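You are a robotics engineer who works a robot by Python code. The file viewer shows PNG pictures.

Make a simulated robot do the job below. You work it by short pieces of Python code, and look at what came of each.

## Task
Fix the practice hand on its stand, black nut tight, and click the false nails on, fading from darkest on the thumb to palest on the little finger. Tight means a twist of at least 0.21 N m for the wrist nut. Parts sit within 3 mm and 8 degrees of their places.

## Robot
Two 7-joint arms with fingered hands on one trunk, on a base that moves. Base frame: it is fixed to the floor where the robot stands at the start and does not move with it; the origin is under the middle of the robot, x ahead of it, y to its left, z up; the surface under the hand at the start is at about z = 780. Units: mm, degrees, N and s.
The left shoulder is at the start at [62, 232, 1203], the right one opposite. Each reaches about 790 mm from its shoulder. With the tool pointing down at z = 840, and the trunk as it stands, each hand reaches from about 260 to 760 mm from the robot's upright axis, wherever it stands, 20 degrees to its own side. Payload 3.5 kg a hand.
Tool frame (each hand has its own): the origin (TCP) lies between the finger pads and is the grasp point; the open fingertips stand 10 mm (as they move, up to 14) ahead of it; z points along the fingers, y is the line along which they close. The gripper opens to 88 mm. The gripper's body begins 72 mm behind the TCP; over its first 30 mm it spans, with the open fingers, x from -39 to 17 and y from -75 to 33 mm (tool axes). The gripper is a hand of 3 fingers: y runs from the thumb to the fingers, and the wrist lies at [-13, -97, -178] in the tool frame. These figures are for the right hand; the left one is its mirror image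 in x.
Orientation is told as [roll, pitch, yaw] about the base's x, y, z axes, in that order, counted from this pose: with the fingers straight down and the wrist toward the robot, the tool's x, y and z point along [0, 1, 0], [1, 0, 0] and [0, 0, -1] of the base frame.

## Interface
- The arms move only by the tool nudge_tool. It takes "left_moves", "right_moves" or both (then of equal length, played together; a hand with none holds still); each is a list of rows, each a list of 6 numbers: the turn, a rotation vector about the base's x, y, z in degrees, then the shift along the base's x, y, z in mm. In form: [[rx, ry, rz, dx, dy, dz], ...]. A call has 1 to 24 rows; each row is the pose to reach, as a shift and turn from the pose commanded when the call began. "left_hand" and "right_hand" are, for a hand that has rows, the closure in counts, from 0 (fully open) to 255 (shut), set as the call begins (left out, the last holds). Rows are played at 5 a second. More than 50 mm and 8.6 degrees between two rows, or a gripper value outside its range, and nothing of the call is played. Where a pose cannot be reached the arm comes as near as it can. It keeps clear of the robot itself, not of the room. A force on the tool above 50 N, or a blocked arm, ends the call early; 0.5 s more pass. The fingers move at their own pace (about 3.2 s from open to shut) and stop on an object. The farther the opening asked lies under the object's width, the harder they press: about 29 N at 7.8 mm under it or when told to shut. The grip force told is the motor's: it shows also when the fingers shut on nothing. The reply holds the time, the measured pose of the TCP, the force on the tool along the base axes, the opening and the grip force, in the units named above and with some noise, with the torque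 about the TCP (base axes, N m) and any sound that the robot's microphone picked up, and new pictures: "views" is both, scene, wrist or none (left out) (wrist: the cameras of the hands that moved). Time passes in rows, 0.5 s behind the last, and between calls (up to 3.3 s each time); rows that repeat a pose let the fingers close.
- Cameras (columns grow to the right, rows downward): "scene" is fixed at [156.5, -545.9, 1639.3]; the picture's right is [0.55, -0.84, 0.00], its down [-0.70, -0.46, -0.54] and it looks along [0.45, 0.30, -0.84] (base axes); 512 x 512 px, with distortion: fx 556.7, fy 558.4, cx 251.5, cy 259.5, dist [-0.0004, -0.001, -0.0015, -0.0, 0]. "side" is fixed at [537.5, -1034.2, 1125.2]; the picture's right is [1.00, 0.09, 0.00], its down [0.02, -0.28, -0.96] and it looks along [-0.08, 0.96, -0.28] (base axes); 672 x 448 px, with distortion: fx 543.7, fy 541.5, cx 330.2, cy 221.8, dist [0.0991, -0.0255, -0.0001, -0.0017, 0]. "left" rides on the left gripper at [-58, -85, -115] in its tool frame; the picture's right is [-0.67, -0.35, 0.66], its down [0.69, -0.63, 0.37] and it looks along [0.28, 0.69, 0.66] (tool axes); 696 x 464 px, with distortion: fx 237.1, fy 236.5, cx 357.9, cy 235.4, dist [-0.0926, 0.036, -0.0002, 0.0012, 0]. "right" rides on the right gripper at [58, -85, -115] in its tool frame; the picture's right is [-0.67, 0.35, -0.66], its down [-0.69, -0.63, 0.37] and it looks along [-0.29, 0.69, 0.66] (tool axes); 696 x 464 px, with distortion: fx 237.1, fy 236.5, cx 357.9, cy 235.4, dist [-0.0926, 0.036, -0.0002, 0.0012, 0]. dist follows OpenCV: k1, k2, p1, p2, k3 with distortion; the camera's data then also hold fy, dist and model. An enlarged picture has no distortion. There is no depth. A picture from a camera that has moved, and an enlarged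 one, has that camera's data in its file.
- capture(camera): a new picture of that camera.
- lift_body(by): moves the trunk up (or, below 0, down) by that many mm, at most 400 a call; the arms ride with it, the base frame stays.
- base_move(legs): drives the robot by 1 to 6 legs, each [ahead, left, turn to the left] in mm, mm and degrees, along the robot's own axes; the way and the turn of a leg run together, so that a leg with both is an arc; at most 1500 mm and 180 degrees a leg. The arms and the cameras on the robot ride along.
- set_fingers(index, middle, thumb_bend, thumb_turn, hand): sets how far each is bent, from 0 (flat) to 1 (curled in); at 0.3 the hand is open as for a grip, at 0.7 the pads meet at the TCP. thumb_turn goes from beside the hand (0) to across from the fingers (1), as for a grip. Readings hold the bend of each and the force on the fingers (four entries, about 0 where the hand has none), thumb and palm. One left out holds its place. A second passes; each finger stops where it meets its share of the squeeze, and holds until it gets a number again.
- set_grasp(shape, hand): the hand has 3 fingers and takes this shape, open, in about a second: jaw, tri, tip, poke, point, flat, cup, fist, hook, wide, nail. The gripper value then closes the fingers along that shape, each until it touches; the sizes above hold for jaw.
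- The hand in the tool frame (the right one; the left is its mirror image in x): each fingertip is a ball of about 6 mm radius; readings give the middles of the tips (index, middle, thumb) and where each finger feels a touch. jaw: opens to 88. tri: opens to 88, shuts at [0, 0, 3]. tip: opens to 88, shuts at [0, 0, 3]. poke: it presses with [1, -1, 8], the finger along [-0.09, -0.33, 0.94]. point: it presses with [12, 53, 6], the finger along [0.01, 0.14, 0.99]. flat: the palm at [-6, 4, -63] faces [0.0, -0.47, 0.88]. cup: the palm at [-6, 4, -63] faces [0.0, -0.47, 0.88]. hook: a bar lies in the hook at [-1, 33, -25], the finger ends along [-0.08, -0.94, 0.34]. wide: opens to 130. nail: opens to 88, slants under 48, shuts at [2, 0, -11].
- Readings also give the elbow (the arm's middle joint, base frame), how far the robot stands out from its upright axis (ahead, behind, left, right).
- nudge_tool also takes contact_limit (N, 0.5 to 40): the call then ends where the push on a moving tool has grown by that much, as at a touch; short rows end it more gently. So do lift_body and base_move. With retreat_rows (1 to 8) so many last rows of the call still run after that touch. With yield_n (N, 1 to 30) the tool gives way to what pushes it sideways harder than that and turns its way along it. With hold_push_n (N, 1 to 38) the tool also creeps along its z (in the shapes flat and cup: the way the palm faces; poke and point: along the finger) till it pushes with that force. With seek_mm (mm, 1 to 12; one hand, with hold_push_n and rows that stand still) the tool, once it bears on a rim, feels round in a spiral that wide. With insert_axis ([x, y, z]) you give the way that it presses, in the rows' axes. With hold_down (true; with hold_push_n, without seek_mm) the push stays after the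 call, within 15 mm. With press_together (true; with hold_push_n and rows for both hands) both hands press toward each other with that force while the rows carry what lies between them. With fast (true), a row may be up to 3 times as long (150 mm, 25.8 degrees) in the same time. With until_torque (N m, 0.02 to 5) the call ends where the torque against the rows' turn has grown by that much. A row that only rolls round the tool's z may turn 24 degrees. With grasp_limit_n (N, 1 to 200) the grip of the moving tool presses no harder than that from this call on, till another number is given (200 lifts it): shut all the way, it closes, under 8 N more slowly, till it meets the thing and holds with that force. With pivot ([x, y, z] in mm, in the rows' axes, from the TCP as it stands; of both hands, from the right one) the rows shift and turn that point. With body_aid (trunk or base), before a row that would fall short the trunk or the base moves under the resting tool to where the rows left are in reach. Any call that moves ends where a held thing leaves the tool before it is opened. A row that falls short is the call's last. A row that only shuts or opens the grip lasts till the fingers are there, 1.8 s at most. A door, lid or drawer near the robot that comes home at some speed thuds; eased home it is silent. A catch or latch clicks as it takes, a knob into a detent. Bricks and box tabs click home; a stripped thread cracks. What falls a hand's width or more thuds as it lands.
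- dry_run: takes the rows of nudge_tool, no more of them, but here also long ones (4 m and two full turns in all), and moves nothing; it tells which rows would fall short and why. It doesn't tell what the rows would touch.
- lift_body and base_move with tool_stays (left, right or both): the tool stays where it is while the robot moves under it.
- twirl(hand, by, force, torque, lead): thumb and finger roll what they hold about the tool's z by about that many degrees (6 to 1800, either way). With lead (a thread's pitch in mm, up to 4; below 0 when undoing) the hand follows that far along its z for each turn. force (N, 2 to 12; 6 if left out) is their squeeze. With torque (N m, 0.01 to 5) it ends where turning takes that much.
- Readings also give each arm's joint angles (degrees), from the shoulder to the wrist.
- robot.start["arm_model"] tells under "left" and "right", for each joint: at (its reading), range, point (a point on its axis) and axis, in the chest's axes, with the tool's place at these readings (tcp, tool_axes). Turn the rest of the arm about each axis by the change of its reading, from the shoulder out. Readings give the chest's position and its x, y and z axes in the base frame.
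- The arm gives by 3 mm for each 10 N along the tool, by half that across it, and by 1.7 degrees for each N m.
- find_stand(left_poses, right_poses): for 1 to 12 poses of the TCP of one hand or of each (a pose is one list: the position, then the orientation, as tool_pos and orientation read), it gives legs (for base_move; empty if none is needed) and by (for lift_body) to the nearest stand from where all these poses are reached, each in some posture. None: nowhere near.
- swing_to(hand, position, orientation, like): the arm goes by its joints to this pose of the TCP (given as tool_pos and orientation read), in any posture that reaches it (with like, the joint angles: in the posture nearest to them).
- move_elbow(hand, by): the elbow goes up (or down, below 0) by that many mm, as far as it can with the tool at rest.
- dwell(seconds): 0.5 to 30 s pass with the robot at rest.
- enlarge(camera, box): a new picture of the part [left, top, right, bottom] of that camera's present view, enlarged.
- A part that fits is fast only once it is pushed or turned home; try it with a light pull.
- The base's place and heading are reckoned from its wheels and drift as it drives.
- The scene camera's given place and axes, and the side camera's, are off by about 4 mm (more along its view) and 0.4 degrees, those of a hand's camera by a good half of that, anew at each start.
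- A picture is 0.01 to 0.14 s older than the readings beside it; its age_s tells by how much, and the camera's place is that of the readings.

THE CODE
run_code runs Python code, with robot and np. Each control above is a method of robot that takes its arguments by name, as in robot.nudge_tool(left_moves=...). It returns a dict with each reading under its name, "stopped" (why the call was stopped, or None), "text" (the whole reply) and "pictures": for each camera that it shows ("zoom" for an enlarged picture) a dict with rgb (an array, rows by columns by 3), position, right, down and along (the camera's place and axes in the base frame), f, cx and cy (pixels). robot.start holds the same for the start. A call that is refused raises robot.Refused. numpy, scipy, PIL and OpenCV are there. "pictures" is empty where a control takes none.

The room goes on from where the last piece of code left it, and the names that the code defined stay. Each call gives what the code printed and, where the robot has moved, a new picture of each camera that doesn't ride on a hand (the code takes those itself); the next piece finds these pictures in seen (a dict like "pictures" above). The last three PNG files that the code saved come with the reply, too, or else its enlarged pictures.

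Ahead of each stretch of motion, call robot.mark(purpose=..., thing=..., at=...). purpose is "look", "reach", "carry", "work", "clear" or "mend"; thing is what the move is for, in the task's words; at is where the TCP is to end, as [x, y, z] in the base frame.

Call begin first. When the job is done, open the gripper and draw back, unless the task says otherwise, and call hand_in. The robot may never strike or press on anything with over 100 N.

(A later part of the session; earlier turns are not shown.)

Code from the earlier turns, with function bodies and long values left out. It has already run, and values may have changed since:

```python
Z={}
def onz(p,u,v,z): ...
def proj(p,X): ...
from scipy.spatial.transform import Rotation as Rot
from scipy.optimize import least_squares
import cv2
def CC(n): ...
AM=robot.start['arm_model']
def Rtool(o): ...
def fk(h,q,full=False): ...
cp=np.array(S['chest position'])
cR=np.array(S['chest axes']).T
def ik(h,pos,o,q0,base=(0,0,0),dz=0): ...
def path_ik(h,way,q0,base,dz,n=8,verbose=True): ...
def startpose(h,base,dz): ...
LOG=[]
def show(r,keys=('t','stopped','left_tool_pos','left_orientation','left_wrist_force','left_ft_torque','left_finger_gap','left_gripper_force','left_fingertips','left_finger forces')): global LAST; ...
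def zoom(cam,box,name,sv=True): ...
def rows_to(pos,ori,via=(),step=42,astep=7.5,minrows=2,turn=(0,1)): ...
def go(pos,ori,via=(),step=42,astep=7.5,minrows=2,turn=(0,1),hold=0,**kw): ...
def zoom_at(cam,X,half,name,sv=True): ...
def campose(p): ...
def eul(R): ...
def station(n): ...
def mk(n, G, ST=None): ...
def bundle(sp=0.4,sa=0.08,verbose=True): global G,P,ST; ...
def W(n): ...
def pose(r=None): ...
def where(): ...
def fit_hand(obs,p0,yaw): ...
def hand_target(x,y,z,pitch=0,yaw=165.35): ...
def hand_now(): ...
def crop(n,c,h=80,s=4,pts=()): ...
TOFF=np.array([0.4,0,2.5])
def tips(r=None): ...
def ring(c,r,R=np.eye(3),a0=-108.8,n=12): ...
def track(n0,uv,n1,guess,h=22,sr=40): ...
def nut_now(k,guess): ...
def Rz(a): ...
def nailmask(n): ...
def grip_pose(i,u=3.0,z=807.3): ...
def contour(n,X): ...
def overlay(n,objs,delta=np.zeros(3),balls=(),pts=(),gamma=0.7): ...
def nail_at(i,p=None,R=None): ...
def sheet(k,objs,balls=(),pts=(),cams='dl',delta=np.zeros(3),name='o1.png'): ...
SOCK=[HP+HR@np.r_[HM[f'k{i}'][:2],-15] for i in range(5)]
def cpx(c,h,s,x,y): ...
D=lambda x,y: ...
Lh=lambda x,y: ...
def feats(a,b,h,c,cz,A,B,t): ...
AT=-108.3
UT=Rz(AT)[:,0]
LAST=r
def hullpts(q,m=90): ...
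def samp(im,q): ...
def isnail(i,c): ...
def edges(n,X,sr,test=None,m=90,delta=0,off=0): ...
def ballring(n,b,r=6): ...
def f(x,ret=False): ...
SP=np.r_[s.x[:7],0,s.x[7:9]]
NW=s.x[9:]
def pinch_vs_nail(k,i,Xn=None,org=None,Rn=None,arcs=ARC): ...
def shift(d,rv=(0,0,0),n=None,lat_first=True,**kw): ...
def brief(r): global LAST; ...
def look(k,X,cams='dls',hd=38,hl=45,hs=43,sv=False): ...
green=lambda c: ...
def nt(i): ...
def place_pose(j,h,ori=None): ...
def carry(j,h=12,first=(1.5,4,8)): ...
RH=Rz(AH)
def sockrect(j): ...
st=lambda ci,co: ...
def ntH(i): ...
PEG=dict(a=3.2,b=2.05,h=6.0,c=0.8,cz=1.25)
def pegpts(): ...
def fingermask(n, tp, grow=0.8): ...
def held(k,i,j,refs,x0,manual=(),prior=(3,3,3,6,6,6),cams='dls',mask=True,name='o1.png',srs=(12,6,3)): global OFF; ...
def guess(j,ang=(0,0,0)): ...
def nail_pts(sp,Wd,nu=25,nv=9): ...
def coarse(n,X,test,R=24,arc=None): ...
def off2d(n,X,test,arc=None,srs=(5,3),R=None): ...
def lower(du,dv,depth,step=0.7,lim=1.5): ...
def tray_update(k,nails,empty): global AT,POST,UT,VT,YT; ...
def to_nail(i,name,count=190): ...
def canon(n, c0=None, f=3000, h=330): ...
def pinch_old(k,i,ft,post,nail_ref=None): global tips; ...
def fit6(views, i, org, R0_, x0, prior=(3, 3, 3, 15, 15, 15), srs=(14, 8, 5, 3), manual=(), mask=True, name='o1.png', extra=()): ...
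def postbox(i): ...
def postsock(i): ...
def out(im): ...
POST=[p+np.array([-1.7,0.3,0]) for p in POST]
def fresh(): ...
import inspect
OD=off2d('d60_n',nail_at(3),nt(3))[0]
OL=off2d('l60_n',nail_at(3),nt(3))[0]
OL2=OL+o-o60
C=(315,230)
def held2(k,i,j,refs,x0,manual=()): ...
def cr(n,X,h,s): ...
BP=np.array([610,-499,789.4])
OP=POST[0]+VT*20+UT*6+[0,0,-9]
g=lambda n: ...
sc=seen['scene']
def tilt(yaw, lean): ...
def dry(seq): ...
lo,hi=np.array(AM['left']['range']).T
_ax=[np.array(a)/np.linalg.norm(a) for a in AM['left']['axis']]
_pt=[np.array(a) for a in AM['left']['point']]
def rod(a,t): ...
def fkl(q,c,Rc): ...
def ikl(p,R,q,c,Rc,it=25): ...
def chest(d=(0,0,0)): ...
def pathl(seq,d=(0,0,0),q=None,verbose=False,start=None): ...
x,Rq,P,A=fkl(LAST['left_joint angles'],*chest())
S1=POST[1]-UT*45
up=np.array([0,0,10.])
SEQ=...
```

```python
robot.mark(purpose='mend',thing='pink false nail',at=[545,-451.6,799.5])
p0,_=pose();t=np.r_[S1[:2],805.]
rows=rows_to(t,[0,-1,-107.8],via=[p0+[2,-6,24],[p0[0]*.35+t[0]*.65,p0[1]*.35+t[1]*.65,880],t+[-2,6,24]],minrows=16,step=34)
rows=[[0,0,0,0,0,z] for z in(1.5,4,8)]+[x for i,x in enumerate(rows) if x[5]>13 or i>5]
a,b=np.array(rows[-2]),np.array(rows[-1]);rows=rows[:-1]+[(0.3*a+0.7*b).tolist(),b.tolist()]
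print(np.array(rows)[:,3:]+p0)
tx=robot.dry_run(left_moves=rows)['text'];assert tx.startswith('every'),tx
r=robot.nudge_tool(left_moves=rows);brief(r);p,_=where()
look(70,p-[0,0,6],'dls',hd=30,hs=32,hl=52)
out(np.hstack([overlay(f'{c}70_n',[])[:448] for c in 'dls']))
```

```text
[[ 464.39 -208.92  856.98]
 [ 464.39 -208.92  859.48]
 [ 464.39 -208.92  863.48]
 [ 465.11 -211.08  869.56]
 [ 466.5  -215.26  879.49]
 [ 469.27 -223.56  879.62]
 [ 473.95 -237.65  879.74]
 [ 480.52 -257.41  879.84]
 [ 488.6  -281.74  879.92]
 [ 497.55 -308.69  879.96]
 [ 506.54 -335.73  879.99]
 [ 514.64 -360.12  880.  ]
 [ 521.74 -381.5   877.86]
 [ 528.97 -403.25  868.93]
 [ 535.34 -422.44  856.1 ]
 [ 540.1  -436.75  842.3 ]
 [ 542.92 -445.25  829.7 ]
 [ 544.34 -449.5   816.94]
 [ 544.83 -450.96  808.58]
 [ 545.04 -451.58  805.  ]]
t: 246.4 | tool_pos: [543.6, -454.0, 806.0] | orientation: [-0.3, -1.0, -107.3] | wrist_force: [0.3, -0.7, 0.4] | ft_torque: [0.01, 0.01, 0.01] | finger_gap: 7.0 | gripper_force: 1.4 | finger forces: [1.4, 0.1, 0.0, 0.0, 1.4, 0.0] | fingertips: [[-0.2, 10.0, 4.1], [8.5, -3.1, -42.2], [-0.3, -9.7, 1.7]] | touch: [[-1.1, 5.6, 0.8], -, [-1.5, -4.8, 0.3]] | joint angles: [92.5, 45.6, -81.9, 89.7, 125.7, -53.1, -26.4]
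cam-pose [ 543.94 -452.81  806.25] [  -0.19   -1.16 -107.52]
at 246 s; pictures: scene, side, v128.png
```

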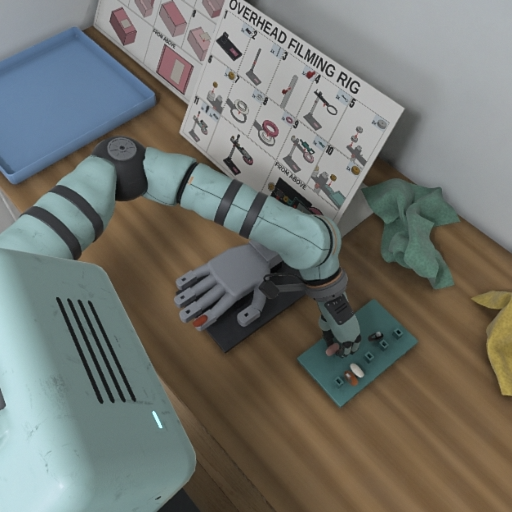

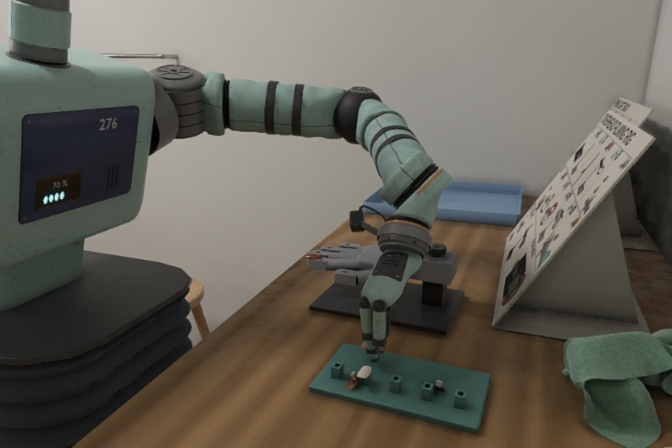

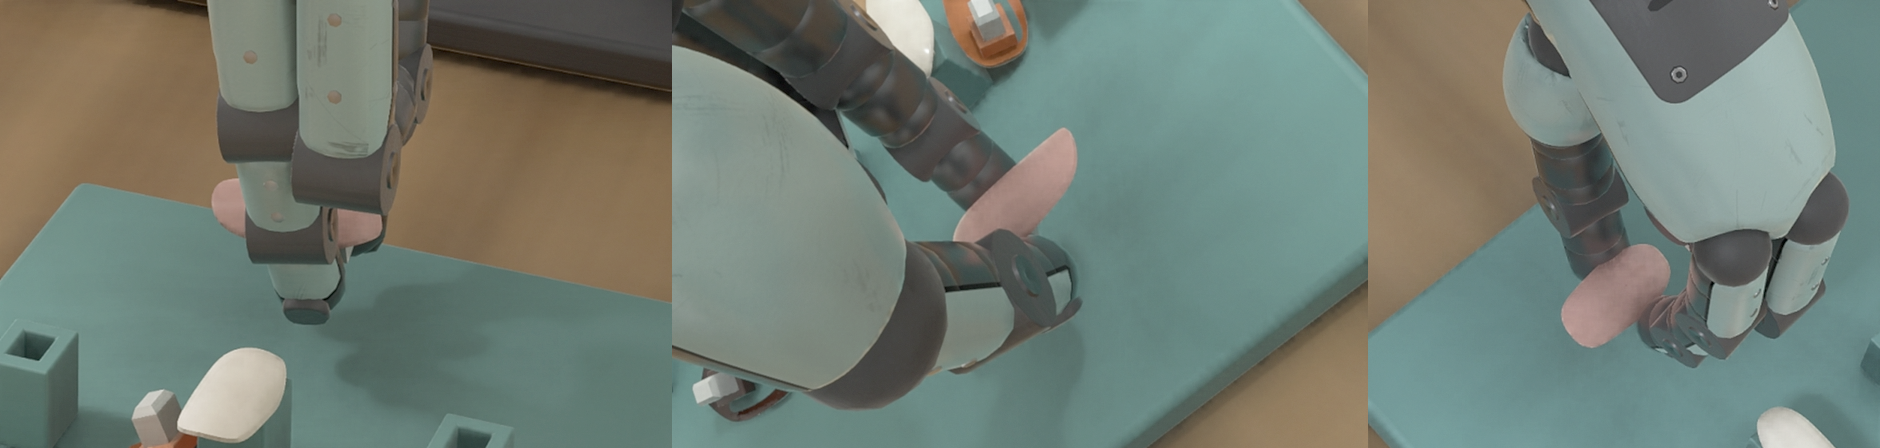

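```python
ptest=lambda ci,co:(ci.mean(-1)<0.9*co.mean(-1))&green(co)
od=off2d('d70_n',postsock(0),ptest,R=14);print(od[0],len(od[1]),off2d('d70_n',nail_at(1),nt(1),R=14)[0])
TZ=785.2
org=np.r_[p[:2],TZ];RY=Rz(-107.5-90)
x0=[-2.3,0,(p[2]-TZ)-3.0,-17,2,0]
print([off2d(f'{c}70_n',org+(np.array(x0[:3])+nail_pts(SP,NW[3])@Rot.from_euler('xyz',x0[3:],degrees=True).as_matrix().T)@RY.T,nt(3),R=16)[0] for c in 'dls'])
x,tip=fit6({'d70_n':od[0],'s70_n':np.array([0,2.]),'l70_n':np.zeros(2)},3,org,RY,x0);fresh()
print((tips()-org)@RY)
```

```text
[-1.66  0.82] 89 [-0.3  4.6]
[array([-15.23,   2.15]), array([ 9.26, -4.21]), array([-14.28,   7.07])]
nail [  0.8   -1.14  18.45 -17.4    3.03   1.6 ] peg tip [ 0.54 -2.94 12.73] {'d70_n': 10, 's70_n': 85, 'l70_n': 51}
[[-0.17 10.13 14.66]
 [-9.04 -3.9  60.65]
 [-0.09 -9.61 16.66]]
at 246 s; pictures: v129.png
```

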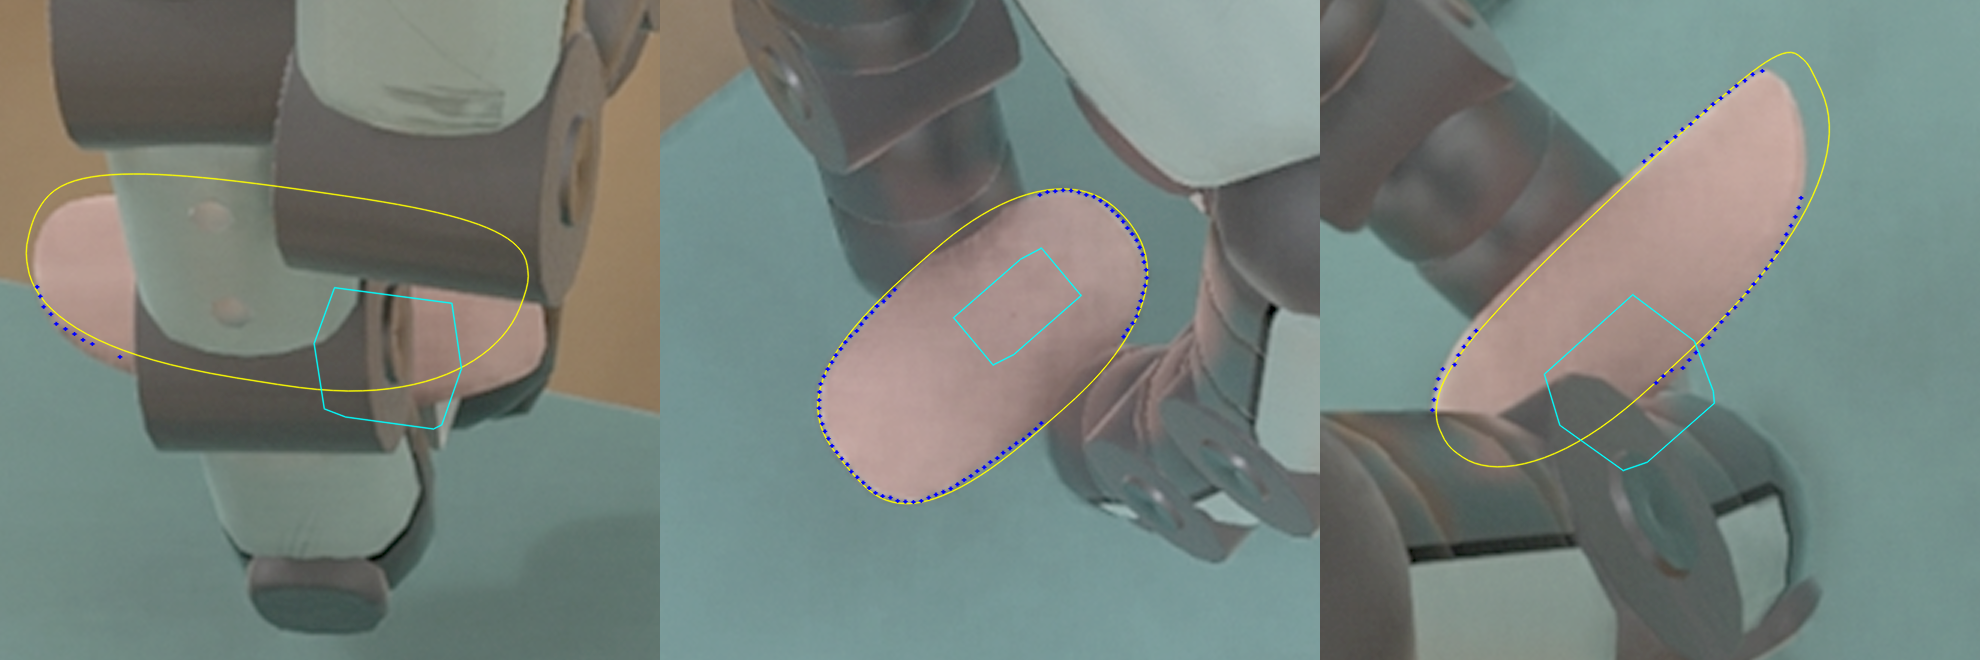

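```python
r=robot.nudge_tool(left_moves=[[0,0,0,0,0,-z] for z in(2.5,4.5,5.8,6.6,7.1)],contact_limit=2);brief(r);where()
r=robot.nudge_tool(left_moves=[[0]*6],left_hand=190);brief(r);p,_=where()
look(71,np.r_[p[:2],TZ+6],'dls',hd=26,hs=28,hl=52)
out(np.hstack([overlay(f'{c}71_n',[])[:448] for c in 'dls']))
```

```text
t: 247.7 | tool_pos: [544.9, -452.0, 798.6] | orientation: [-0.3, -1.0, -107.3] | wrist_force: [0.1, -0.2, 1.3] | ft_torque: [0.04, 0.0, -0.01] | finger_gap: 7.0 | gripper_force: 1.6 | finger forces: [1.8, 0.0, 0.0, 0.1, 2.5, 0.0] | fingertips: [[-0.2, 10.0, 4.1], [8.5, -3.1, -42.2], [-0.3, -9.7, 1.7]] | touch: [[-1.9, 7.4, 4.0], -, [-2.4, -8.8, 5.1]] | joint angles: [91.6, 45.4, -82.0, 89.4, 125.0, -52.6, -27.0]
cam-pose [ 544.4  -452.27  798.67] [  -0.16   -1.03 -107.52]
t: 249.2 | tool_pos: [544.8, -452.4, 798.5] | orientation: [-0.3, -1.0, -107.3] | wrist_force: [-0.2, 0.4, 1.4] | mean force: [-0.29, -0.2, 1.08] | ft_torque: [0.06, 0.03, -0.01] | finger_gap: 26.4 | gripper_force: 0.9 | finger forces: [0.0, 0.0, 0.1, 0.0, 1.6, 0.0] | fingertips: [[0.2, 18.1, 4.2], [7.6, -2.3, -40.2], [0.5, -21.9, 2.2]] | touch: [-, -, [-4.0, -25.1, 10.0]] | joint angles: [91.6, 45.4, -82.0, 89.4, 125.0, -52.6, -27.0]
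cam-pose [ 544.38 -452.58  798.58] [  -0.17   -1.03 -107.52]
at 249 s; pictures: scene, side, v130.png
```

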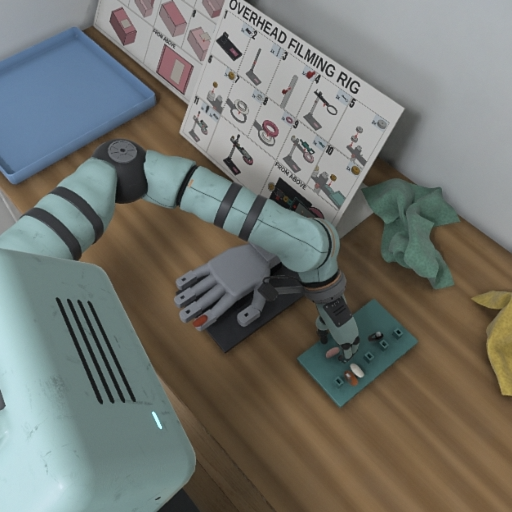

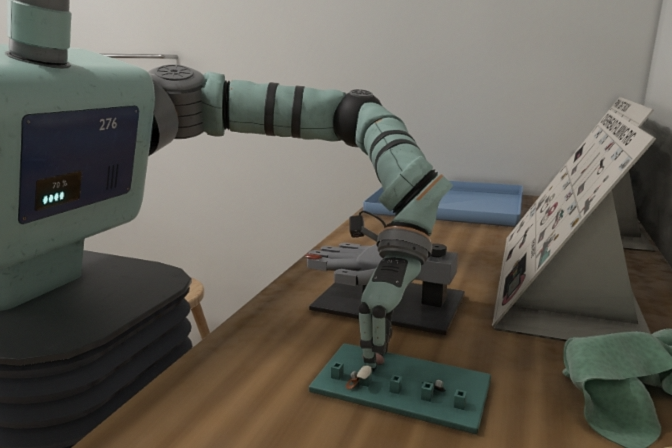

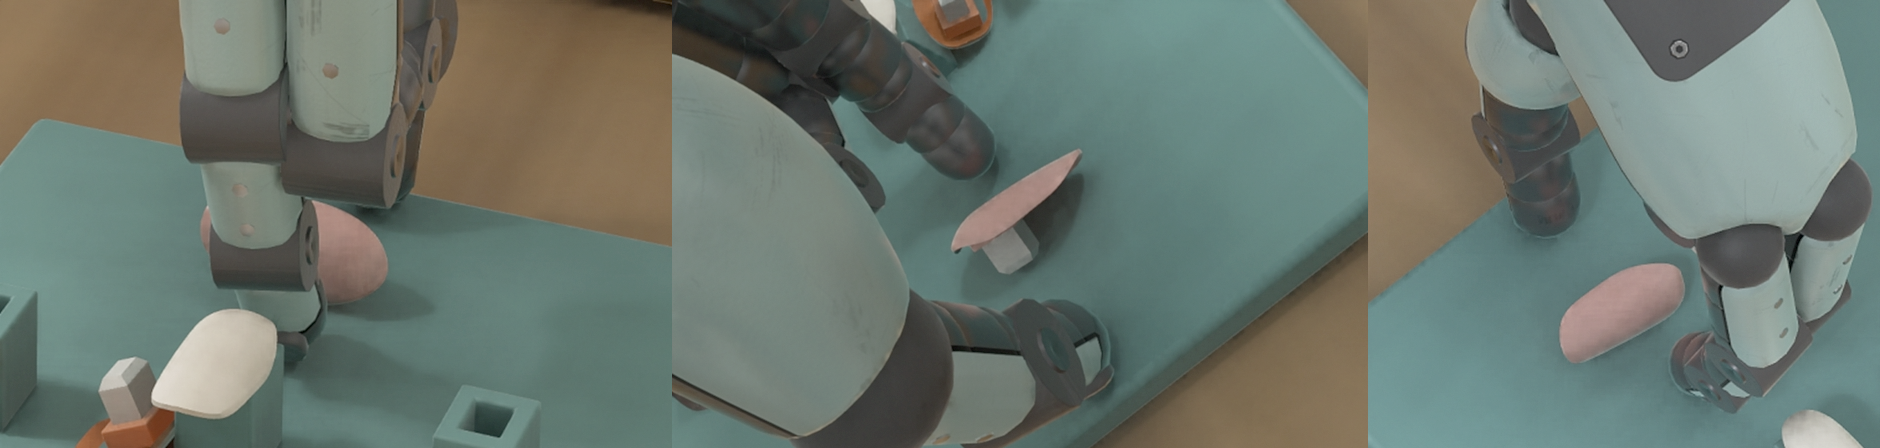

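```python
print(off2d('d71_n',postsock(2),ptest,R=14)[0],off2d('d71_n',nail_at(1),nt(1),R=14)[0])
org=np.r_[p[:2],TZ];RY=Rz(162.5)
x,tip=fit6({'d71_n':np.array([-1.7,0.8]),'s71_n':np.array([0,2.]),'l71_n':np.zeros(2)},3,org,RY,[0,-3,4.5,-54,0,0],mask=False,srs=(25,14,8,5,3),prior=(8,8,3,15,15,15));fresh()
out(np.hstack([cr('l71_n',org+RY@x[:3],90,5),cr('s71_n',org+RY@(x[:3]+[4,0,0]),90,5)]))
```

```text
[2.67 3.51] [-0.18  5.22]
nail [ -0.36  -0.22   4.81 -52.49  -6.57 -10.11] peg tip [-0.78 -4.98  1.18] {'d71_n': 26, 's71_n': 117, 'l71_n': 68}
at 249 s; pictures: v131.png, v132.png
```

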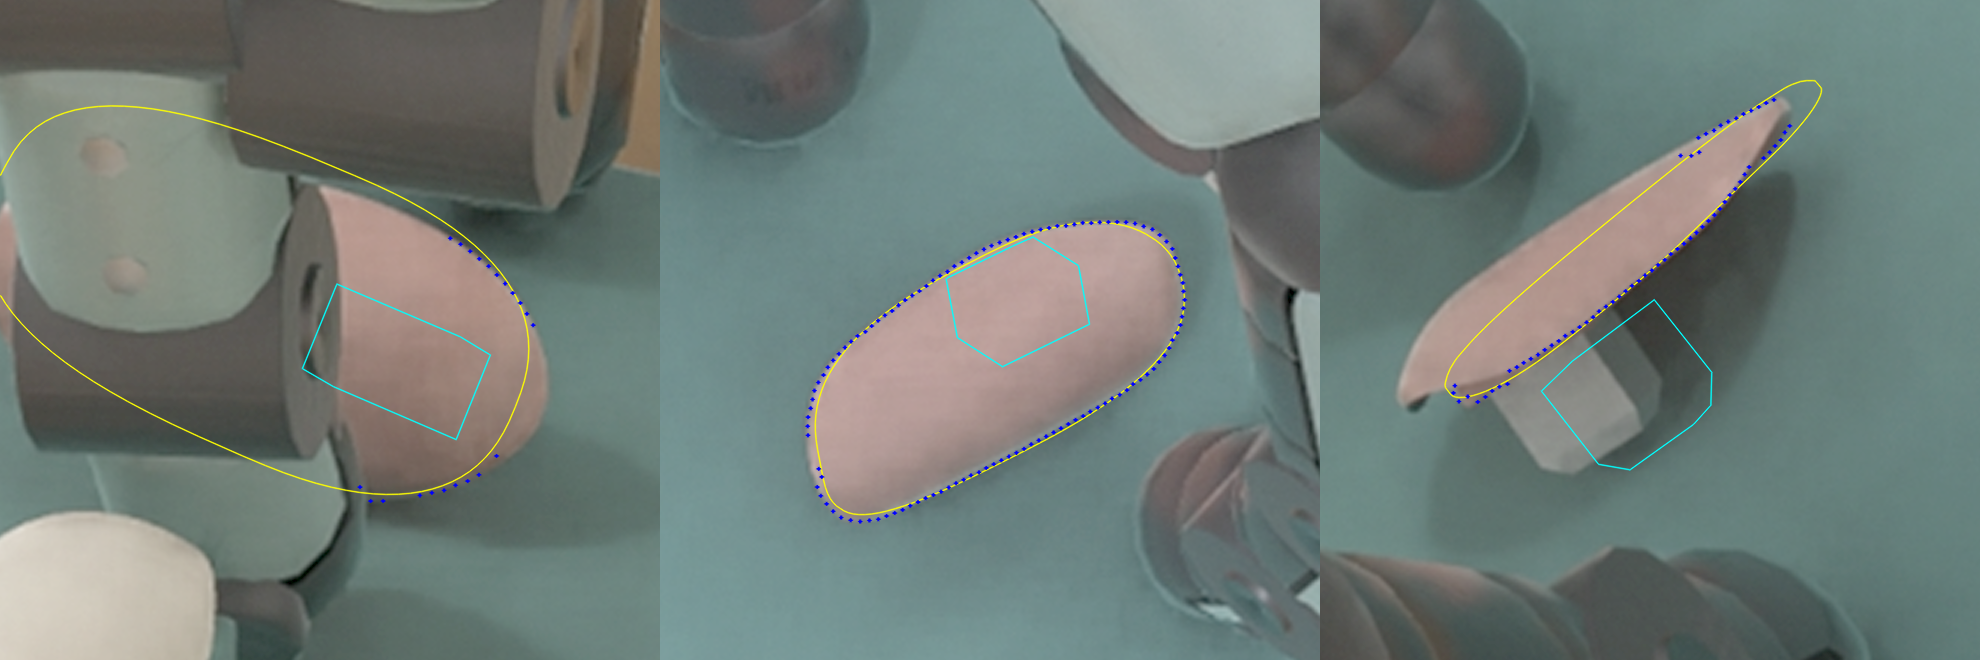

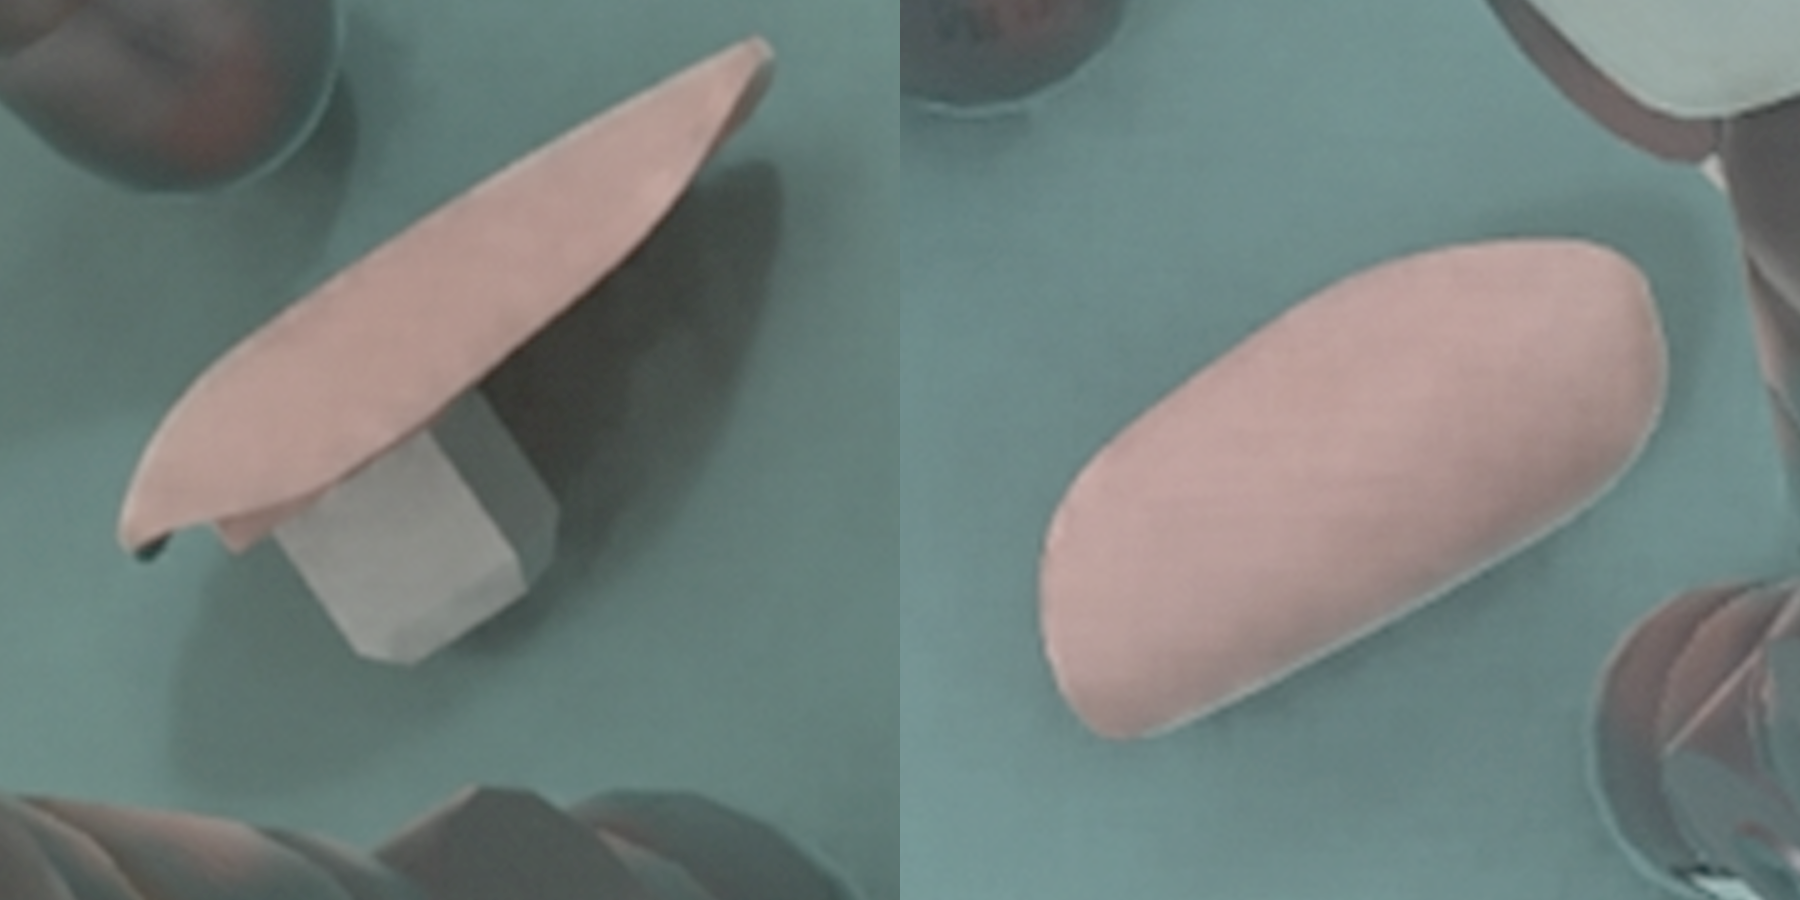

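```python
def nail2(sp,Wd,nu=22,nv=11):
    u0,u1,um,n0,n1,zb,zf,ze,zc,pb,pf,q,a,th=sp
    t=np.linspace(0.0,np.pi/2,nu);s=np.sin(np.linspace(-np.pi/2,np.pi/2,nv));P=[]
    for ue,n_,zn,p_ in((u0,n0,zb,pb),(u1,n1,zf,pf)):
        u=um+(ue-um)*np.abs(np.cos(t))**(2/n_);w=np.sin(t)**(2/n_)
        r=ze+(zn-ze)*(1-w**2);c=zn+(zc-zn)*w**p_
        z=r[:,None]+(c-r)[:,None]*np.clip(1-s**2,0,1)[None]**q+a*(u[:,None]-5)
        top=np.stack([np.broadcast_to(u[:,None],z.shape),w[:,None]*s*Wd/2,z],-1)
        P+=[top.reshape(-1,3),top[:,[0,-1]].reshape(-1,3)-[0,0,th]]
    return np.concatenate(P)
def fmask(n,tp,R,which=(0,2),grow=0.8):
    m=np.zeros(Z[n]['rgb'].shape[:2],np.uint8)
    for j,sg,L in((0,1,12.5),(2,-1,19)):
        if j not in which: continue
        kn=tp[j]+R@np.array([0,sg*np.sin(.72),-np.cos(.72)])*L;up_=kn+R@np.array([0,sg*np.sin(.3),-np.cos(.3)])*20
        for A,ra,Bb,rb in((tp[j],6,kn,6.5),(kn,8.5,kn,8.5),(kn,6.5,up_,8)):
            cv2.fillConvexPoly(m,cv2.convexHull(proj(W(n),np.r_[ballring(n,A,ra+grow),ballring(n,Bb,rb+grow)]).astype(np.int32)),1)
    return m
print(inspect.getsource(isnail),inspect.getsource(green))
def at_t(t): return min(LOG,key=lambda r:abs(r['t']-t))
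def tips_k(k,t):
    p,R=campose(Z[f'l{k}_n']);return p+(np.array(at_t(t)['left_fingertips'])+TOFF)@R.T,R
def TX(org,R_,x,L): return org+(np.array(x[:3])+np.atleast_2d(L)@Rot.from_euler('xyz',x[3:],degrees=True).as_matrix().T)@R_.T
org71=org.copy();org70=np.array([543.94,-452.81,TZ])
FR={60:(231.9,POST[3],Rz(AT),[0,0,0,0,0,0],dict(d=OD,l=OL)),
    64:(234.5,POST[3],Rz(AT),[-.8,.4,10.4,-9,.7,.5],dict(d=OD,l=OL2)),
    65:(239.5,SOCK[3],RH,[.38,-.72,11.33,-9.1,.6,-.8],dict(d=np.array([-.6,1.1]),l=np.array([-4.8,-4.9]),s=np.array([-.9,1.5]))),
    67:(242.1,SOCK[3],RH,[1.14,1.09,8.27,-16.8,3,-1],dict(d=np.array([-.6,1.1]),l=np.array([-7.2,4.]),s=np.array([-.9,1.5]))),
    70:(246.4,org70,Rz(162.5),[.8,-1.14,18.45,-17.4,3,1.6],dict(d=np.array([2.,5]),l=np.array([-5,2.]),s=np.array([0,2.]))),
    71:(249.2,org71,Rz(162.5),[-.4,0,4.5,-56,0,-5],dict(d=np.array([3.,2]),l=np.array([-16,-2.]),s=np.array([0,2.])))}
c71=proj(W('l71_n'),org+RY@x[:3])[0].round()
a,b,h,c,cz=[PEG[k] for k in('a','b','h','c','cz')]
MAN={'l71_n':[([a,-b,-h+cz],cpx(c71,90,5,516,553)),([a-c,-b+c,-h],cpx(c71,90,5,527,592)),([a,b,-h+cz],cpx(c71,90,5,557,503)),([-a,-b,-h+cz],cpx(c71,90,5,356,653)),([-a+c,-b+c,-h],cpx(c71,90,5,410,666)),([-a,-b,0],cpx(c71,90,5,272,532))],
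     'd65_n':[([-(a-c),b-c,-h],cpx(C,75,6,584,553)),([-a,-b,-h+cz],cpx(C,75,6,637,487))]}
sp0=np.array([-8,18.6,3.7,2.4,3.2,2.4,3.9,2.0,4.75,1,1,0.9,0.0,0.4]);sg=np.array([1,1,2,1,1,1.5,1.5,1,1,1,1,.3,.04,.3])
ks=list(FR);X=np.r_[sp0,np.concatenate([FR[k][3] for k in ks])];vs=[(k,c_) for k in ks for c_ in FR[k][4]]
X=np.r_[X,np.concatenate([FR[k][4][c_] for k,c_ in vs])];X0=X.copy();n0_=14+6*len(ks)
SG=np.r_[sg,np.concatenate([[.25,.25,.05,.5,.5,2] if k==60 else [2,2,2,8,8,8] for k in ks]),np.concatenate([[8,8] if c_=='l' else [2.5,2.5] for k,c_ in vs])]
for sr in(16,10,6,4,3):
    Ed={};L=nail2(X[:14],NW[3])
    for iv,(k,c_) in enumerate(vs):
        n=f'{c_}{k}_n';t_,o_,R_,_,_=FR[k];xk=X[14+6*ks.index(k):][:6];off=X[n0_+2*iv:][:2];Xn=TX(o_,R_,xk,L)
        q,nr=edges(n,Xn,sr,ntH(3),off=off,m=120);tp,Rt=tips_k(k,t_);cam=W(n)['position']
        wh=[j for j in(0,2) if np.linalg.norm(tp[j]-cam)<np.linalg.norm(Xn.mean(0)-cam)+3]
        m=fmask(n,tp,Rt,wh,1.0);ok=m[q[:,1].astype(int),q[:,0].astype(int)]==0
        if n in('d70_n',): ok&=(nr[:,1]>-0.1)|(nr[:,0]<0)
        Ed[n]=(q[ok],nr[ok],W(n))
    def f(X):
        L=nail2(X[:14],NW[3]);r=[]
        for iv,(k,c_) in enumerate(vs):
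            n=f'{c_}{k}_n';_,o_,R_,_,_=FR[k];xk=X[14+6*ks.index(k):][:6];off=X[n0_+2*iv:][:2];q,nr,cm=Ed[n]
            if len(q): r.append(0.6*(((q-off)*nr).sum(1)-(proj(cm,TX(o_,R_,xk,L))@nr.T).max(0)))
            for P_,uv in MAN.get(n,[]): r.append(1.2*(proj(cm,TX(o_,R_,xk,P_))[0]+off-uv))
        return np.concatenate(r+[(X-X0)/SG])
    s=least_squares(f,X,loss='soft_l1',f_scale=0.7,max_nfev=15,x_scale=SG);X=s.x;print(sr,s.cost,X[:14])
for i,k in enumerate(ks): print(k,X[14+6*i:][:6])
ims=[];L=nail2(X[:14],NW[3])
for iv,(k,c_) in enumerate(vs):
    n=f'{c_}{k}_n';_,o_,R_,_,_=FR[k];xk=X[14+6*ks.index(k):][:6];off=X[n0_+2*iv:][:2];q,nr,cm=Ed[n];print(n,off-X0[n0_+2*iv:][:2],len(q))
    cc=(proj(cm,TX(o_,R_,xk,[5,0,1]))[0]+off).round();im=crop(n,cc,110,2);tr=lambda q:((q-cc+110)*2*16).astype(np.int32)
    for P_,col in[(L,(255,255,0)),(pegpts(),(0,255,255))]: cv2.polylines(im,[cv2.convexHull(tr(proj(cm,TX(o_,R_,xk,P_))+off))],True,col,1,cv2.LINE_AA,4)
    ims.append(im)
out(np.vstack([np.hstack(ims[i:i+4]) for i in range(0,16,4)]));XB=X.copy()
```

```text
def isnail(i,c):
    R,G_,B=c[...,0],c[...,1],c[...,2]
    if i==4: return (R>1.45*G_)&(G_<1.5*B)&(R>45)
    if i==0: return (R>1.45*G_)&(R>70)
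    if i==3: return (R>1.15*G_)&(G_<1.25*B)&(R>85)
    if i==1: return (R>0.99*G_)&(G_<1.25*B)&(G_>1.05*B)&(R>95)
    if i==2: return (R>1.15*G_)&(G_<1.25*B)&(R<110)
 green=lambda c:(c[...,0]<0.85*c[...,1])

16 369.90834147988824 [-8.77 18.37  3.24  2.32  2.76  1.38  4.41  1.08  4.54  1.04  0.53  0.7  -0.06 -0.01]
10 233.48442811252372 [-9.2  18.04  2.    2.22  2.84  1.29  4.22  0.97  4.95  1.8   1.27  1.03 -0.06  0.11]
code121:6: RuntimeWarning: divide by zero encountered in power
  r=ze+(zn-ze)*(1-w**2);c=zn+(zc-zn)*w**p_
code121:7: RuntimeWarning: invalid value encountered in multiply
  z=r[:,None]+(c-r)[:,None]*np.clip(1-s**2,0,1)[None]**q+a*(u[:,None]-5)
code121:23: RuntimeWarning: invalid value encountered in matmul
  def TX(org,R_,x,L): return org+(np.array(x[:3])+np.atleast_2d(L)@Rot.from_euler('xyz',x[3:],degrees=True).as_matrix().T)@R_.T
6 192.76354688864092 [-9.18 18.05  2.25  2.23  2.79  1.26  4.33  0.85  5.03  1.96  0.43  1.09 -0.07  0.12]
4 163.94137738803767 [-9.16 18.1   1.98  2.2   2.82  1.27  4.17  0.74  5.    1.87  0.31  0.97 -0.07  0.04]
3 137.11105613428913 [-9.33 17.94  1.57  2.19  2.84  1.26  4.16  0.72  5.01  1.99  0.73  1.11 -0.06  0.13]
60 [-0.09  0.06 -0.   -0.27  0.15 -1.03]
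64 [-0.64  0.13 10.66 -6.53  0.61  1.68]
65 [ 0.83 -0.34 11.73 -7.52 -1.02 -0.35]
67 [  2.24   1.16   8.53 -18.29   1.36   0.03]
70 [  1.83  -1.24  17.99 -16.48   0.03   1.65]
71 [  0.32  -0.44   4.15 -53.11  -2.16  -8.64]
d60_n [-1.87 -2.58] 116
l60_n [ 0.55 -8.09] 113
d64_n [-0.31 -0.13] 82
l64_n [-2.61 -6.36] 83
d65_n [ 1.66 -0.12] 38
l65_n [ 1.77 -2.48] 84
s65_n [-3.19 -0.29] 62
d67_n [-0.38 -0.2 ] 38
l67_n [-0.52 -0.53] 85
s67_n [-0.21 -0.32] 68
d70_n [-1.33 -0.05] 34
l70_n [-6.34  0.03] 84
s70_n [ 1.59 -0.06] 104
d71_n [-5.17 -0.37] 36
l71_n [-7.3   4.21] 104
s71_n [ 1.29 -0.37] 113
at 249 s; pictures: v133.png
```

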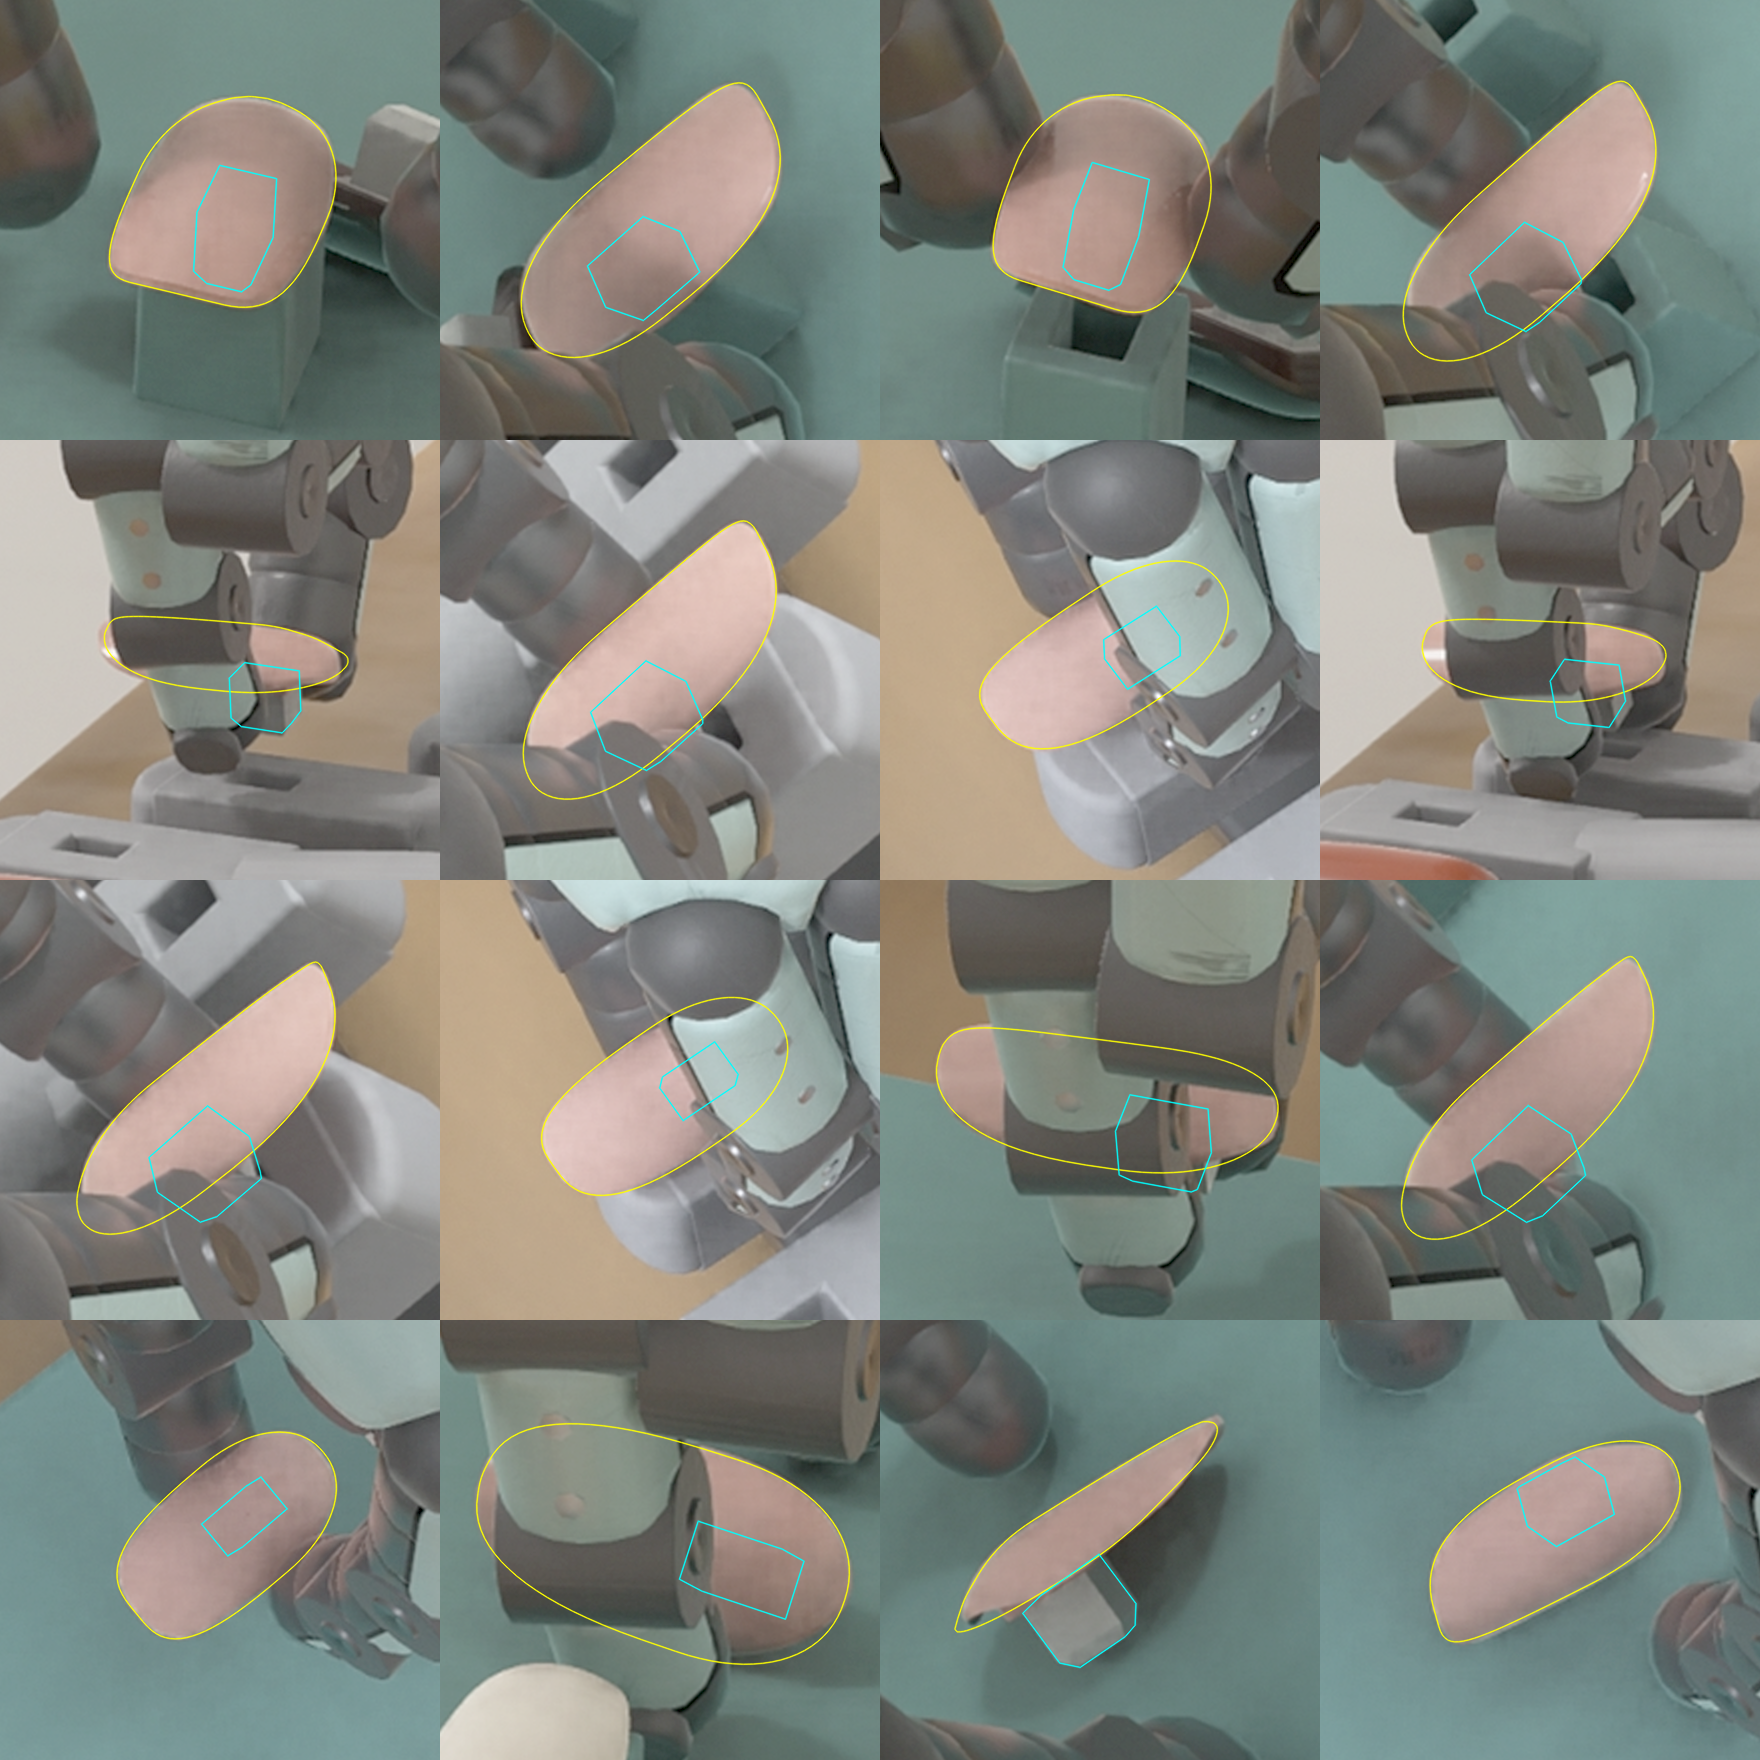

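```python
SP2=XB[:14].copy()
def N2(i): return nail2(SP2,NW[i])
NP=org71+Rz(162.5)@[0.3,-0.44,4.35];NA=153.9;NR=Rz(NA)@Rot.from_euler('x',-54,degrees=True).as_matrix()
gb=NP+Rz(NA)@[4.4,2.1,0];gb[2]=TZ+7.6
BT=np.array([0.4,-0.9,5.7])   # middle between the two tip centres, tool frame
Rg=tilt(NA-180,0);g=gb-Rg@BT;print(g)
robot.mark(purpose='reach',thing='pink false nail',at=g.round(1).tolist())
p0,_=pose();t=g+[0,0,4.5]
rows=[[0,0,0,0,0,3]]+rows_to(t,Rg,via=[(p0+t)/2+[0,0,11]],minrows=10,turn=(0.05,0.92))
rows=[rows[0]]+[[*x[:5],max(x[5],3+1.0*min(i+1,2)) if i<6 else x[5]] for i,x in enumerate(rows[1:])]
print(np.array(rows).round(1))
tx=robot.dry_run(left_moves=rows)['text'];assert tx.startswith('every'),tx
r=robot.nudge_tool(left_moves=rows,left_hand=158);brief(r);p,_=where()
look(72,gb,'dls',hd=26,hs=28,hl=52)
out(np.hstack([overlay(f'{c}72_n',[NP+N2(3)@NR.T],balls=tips()[[0,2]])[:448] for c in 'dls']))
```

```text
[ 539.89 -452.73  798.51]
[[ 0.   0.   0.   0.   0.   3. ]
 [ 0.  -0.   0.  -0.1 -0.   4. ]
 [ 0.  -0.   3.2 -0.2 -0.   5. ]
 [ 0.  -0.   8.4 -0.4 -0.   5.8]
 [ 0.  -0.  14.3 -0.6 -0.   7.8]
 [ 0.  -0.  20.8 -0.9 -0.   9.6]
 [ 0.  -0.1 27.7 -1.2 -0.  11.1]
 [ 0.  -0.1 34.8 -1.5 -0.1 12.2]
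 [ 0.1 -0.1 42.1 -1.8 -0.1 12.9]
 [ 0.1 -0.1 49.4 -2.2 -0.1 13.2]
 [ 0.1 -0.1 56.5 -2.5 -0.1 13. ]
 [ 0.1 -0.1 63.4 -2.9 -0.1 12.1]
 [ 0.1 -0.1 69.9 -3.3 -0.1 10.8]
 [ 0.1 -0.1 75.8 -3.7 -0.1  9.1]
 [ 0.1 -0.2 81.  -4.  -0.1  7.4]
 [ 0.1 -0.2 81.4 -4.3 -0.2  5.8]
 [ 0.1 -0.2 81.4 -4.5 -0.2  4.3]]
t: 253.4 | tool_pos: [542.1, -453.9, 802.0] | orientation: [-0.1, -0.9, -26.2] | wrist_force: [-0.5, -0.7, 0.7] | ft_torque: [-0.01, 0.02, 0.02] | finger_gap: 33.9 | gripper_force: 0.1 | finger forces: [0.0, 0.0, 0.0, 0.0, 0.0, 0.1] | fingertips: [[0.0, 22.2, 3.2], [7.6, -2.3, -40.2], [-0.9, -22.7, 2.0]] | joint angles: [103.5, 40.4, -95.6, 110.6, 68.5, -79.4, 119.7]
cam-pose [ 540.11 -453.43  801.37] [ -0.08  -0.84 -26.24]
at 253 s; pictures: scene, side, v134.png
```

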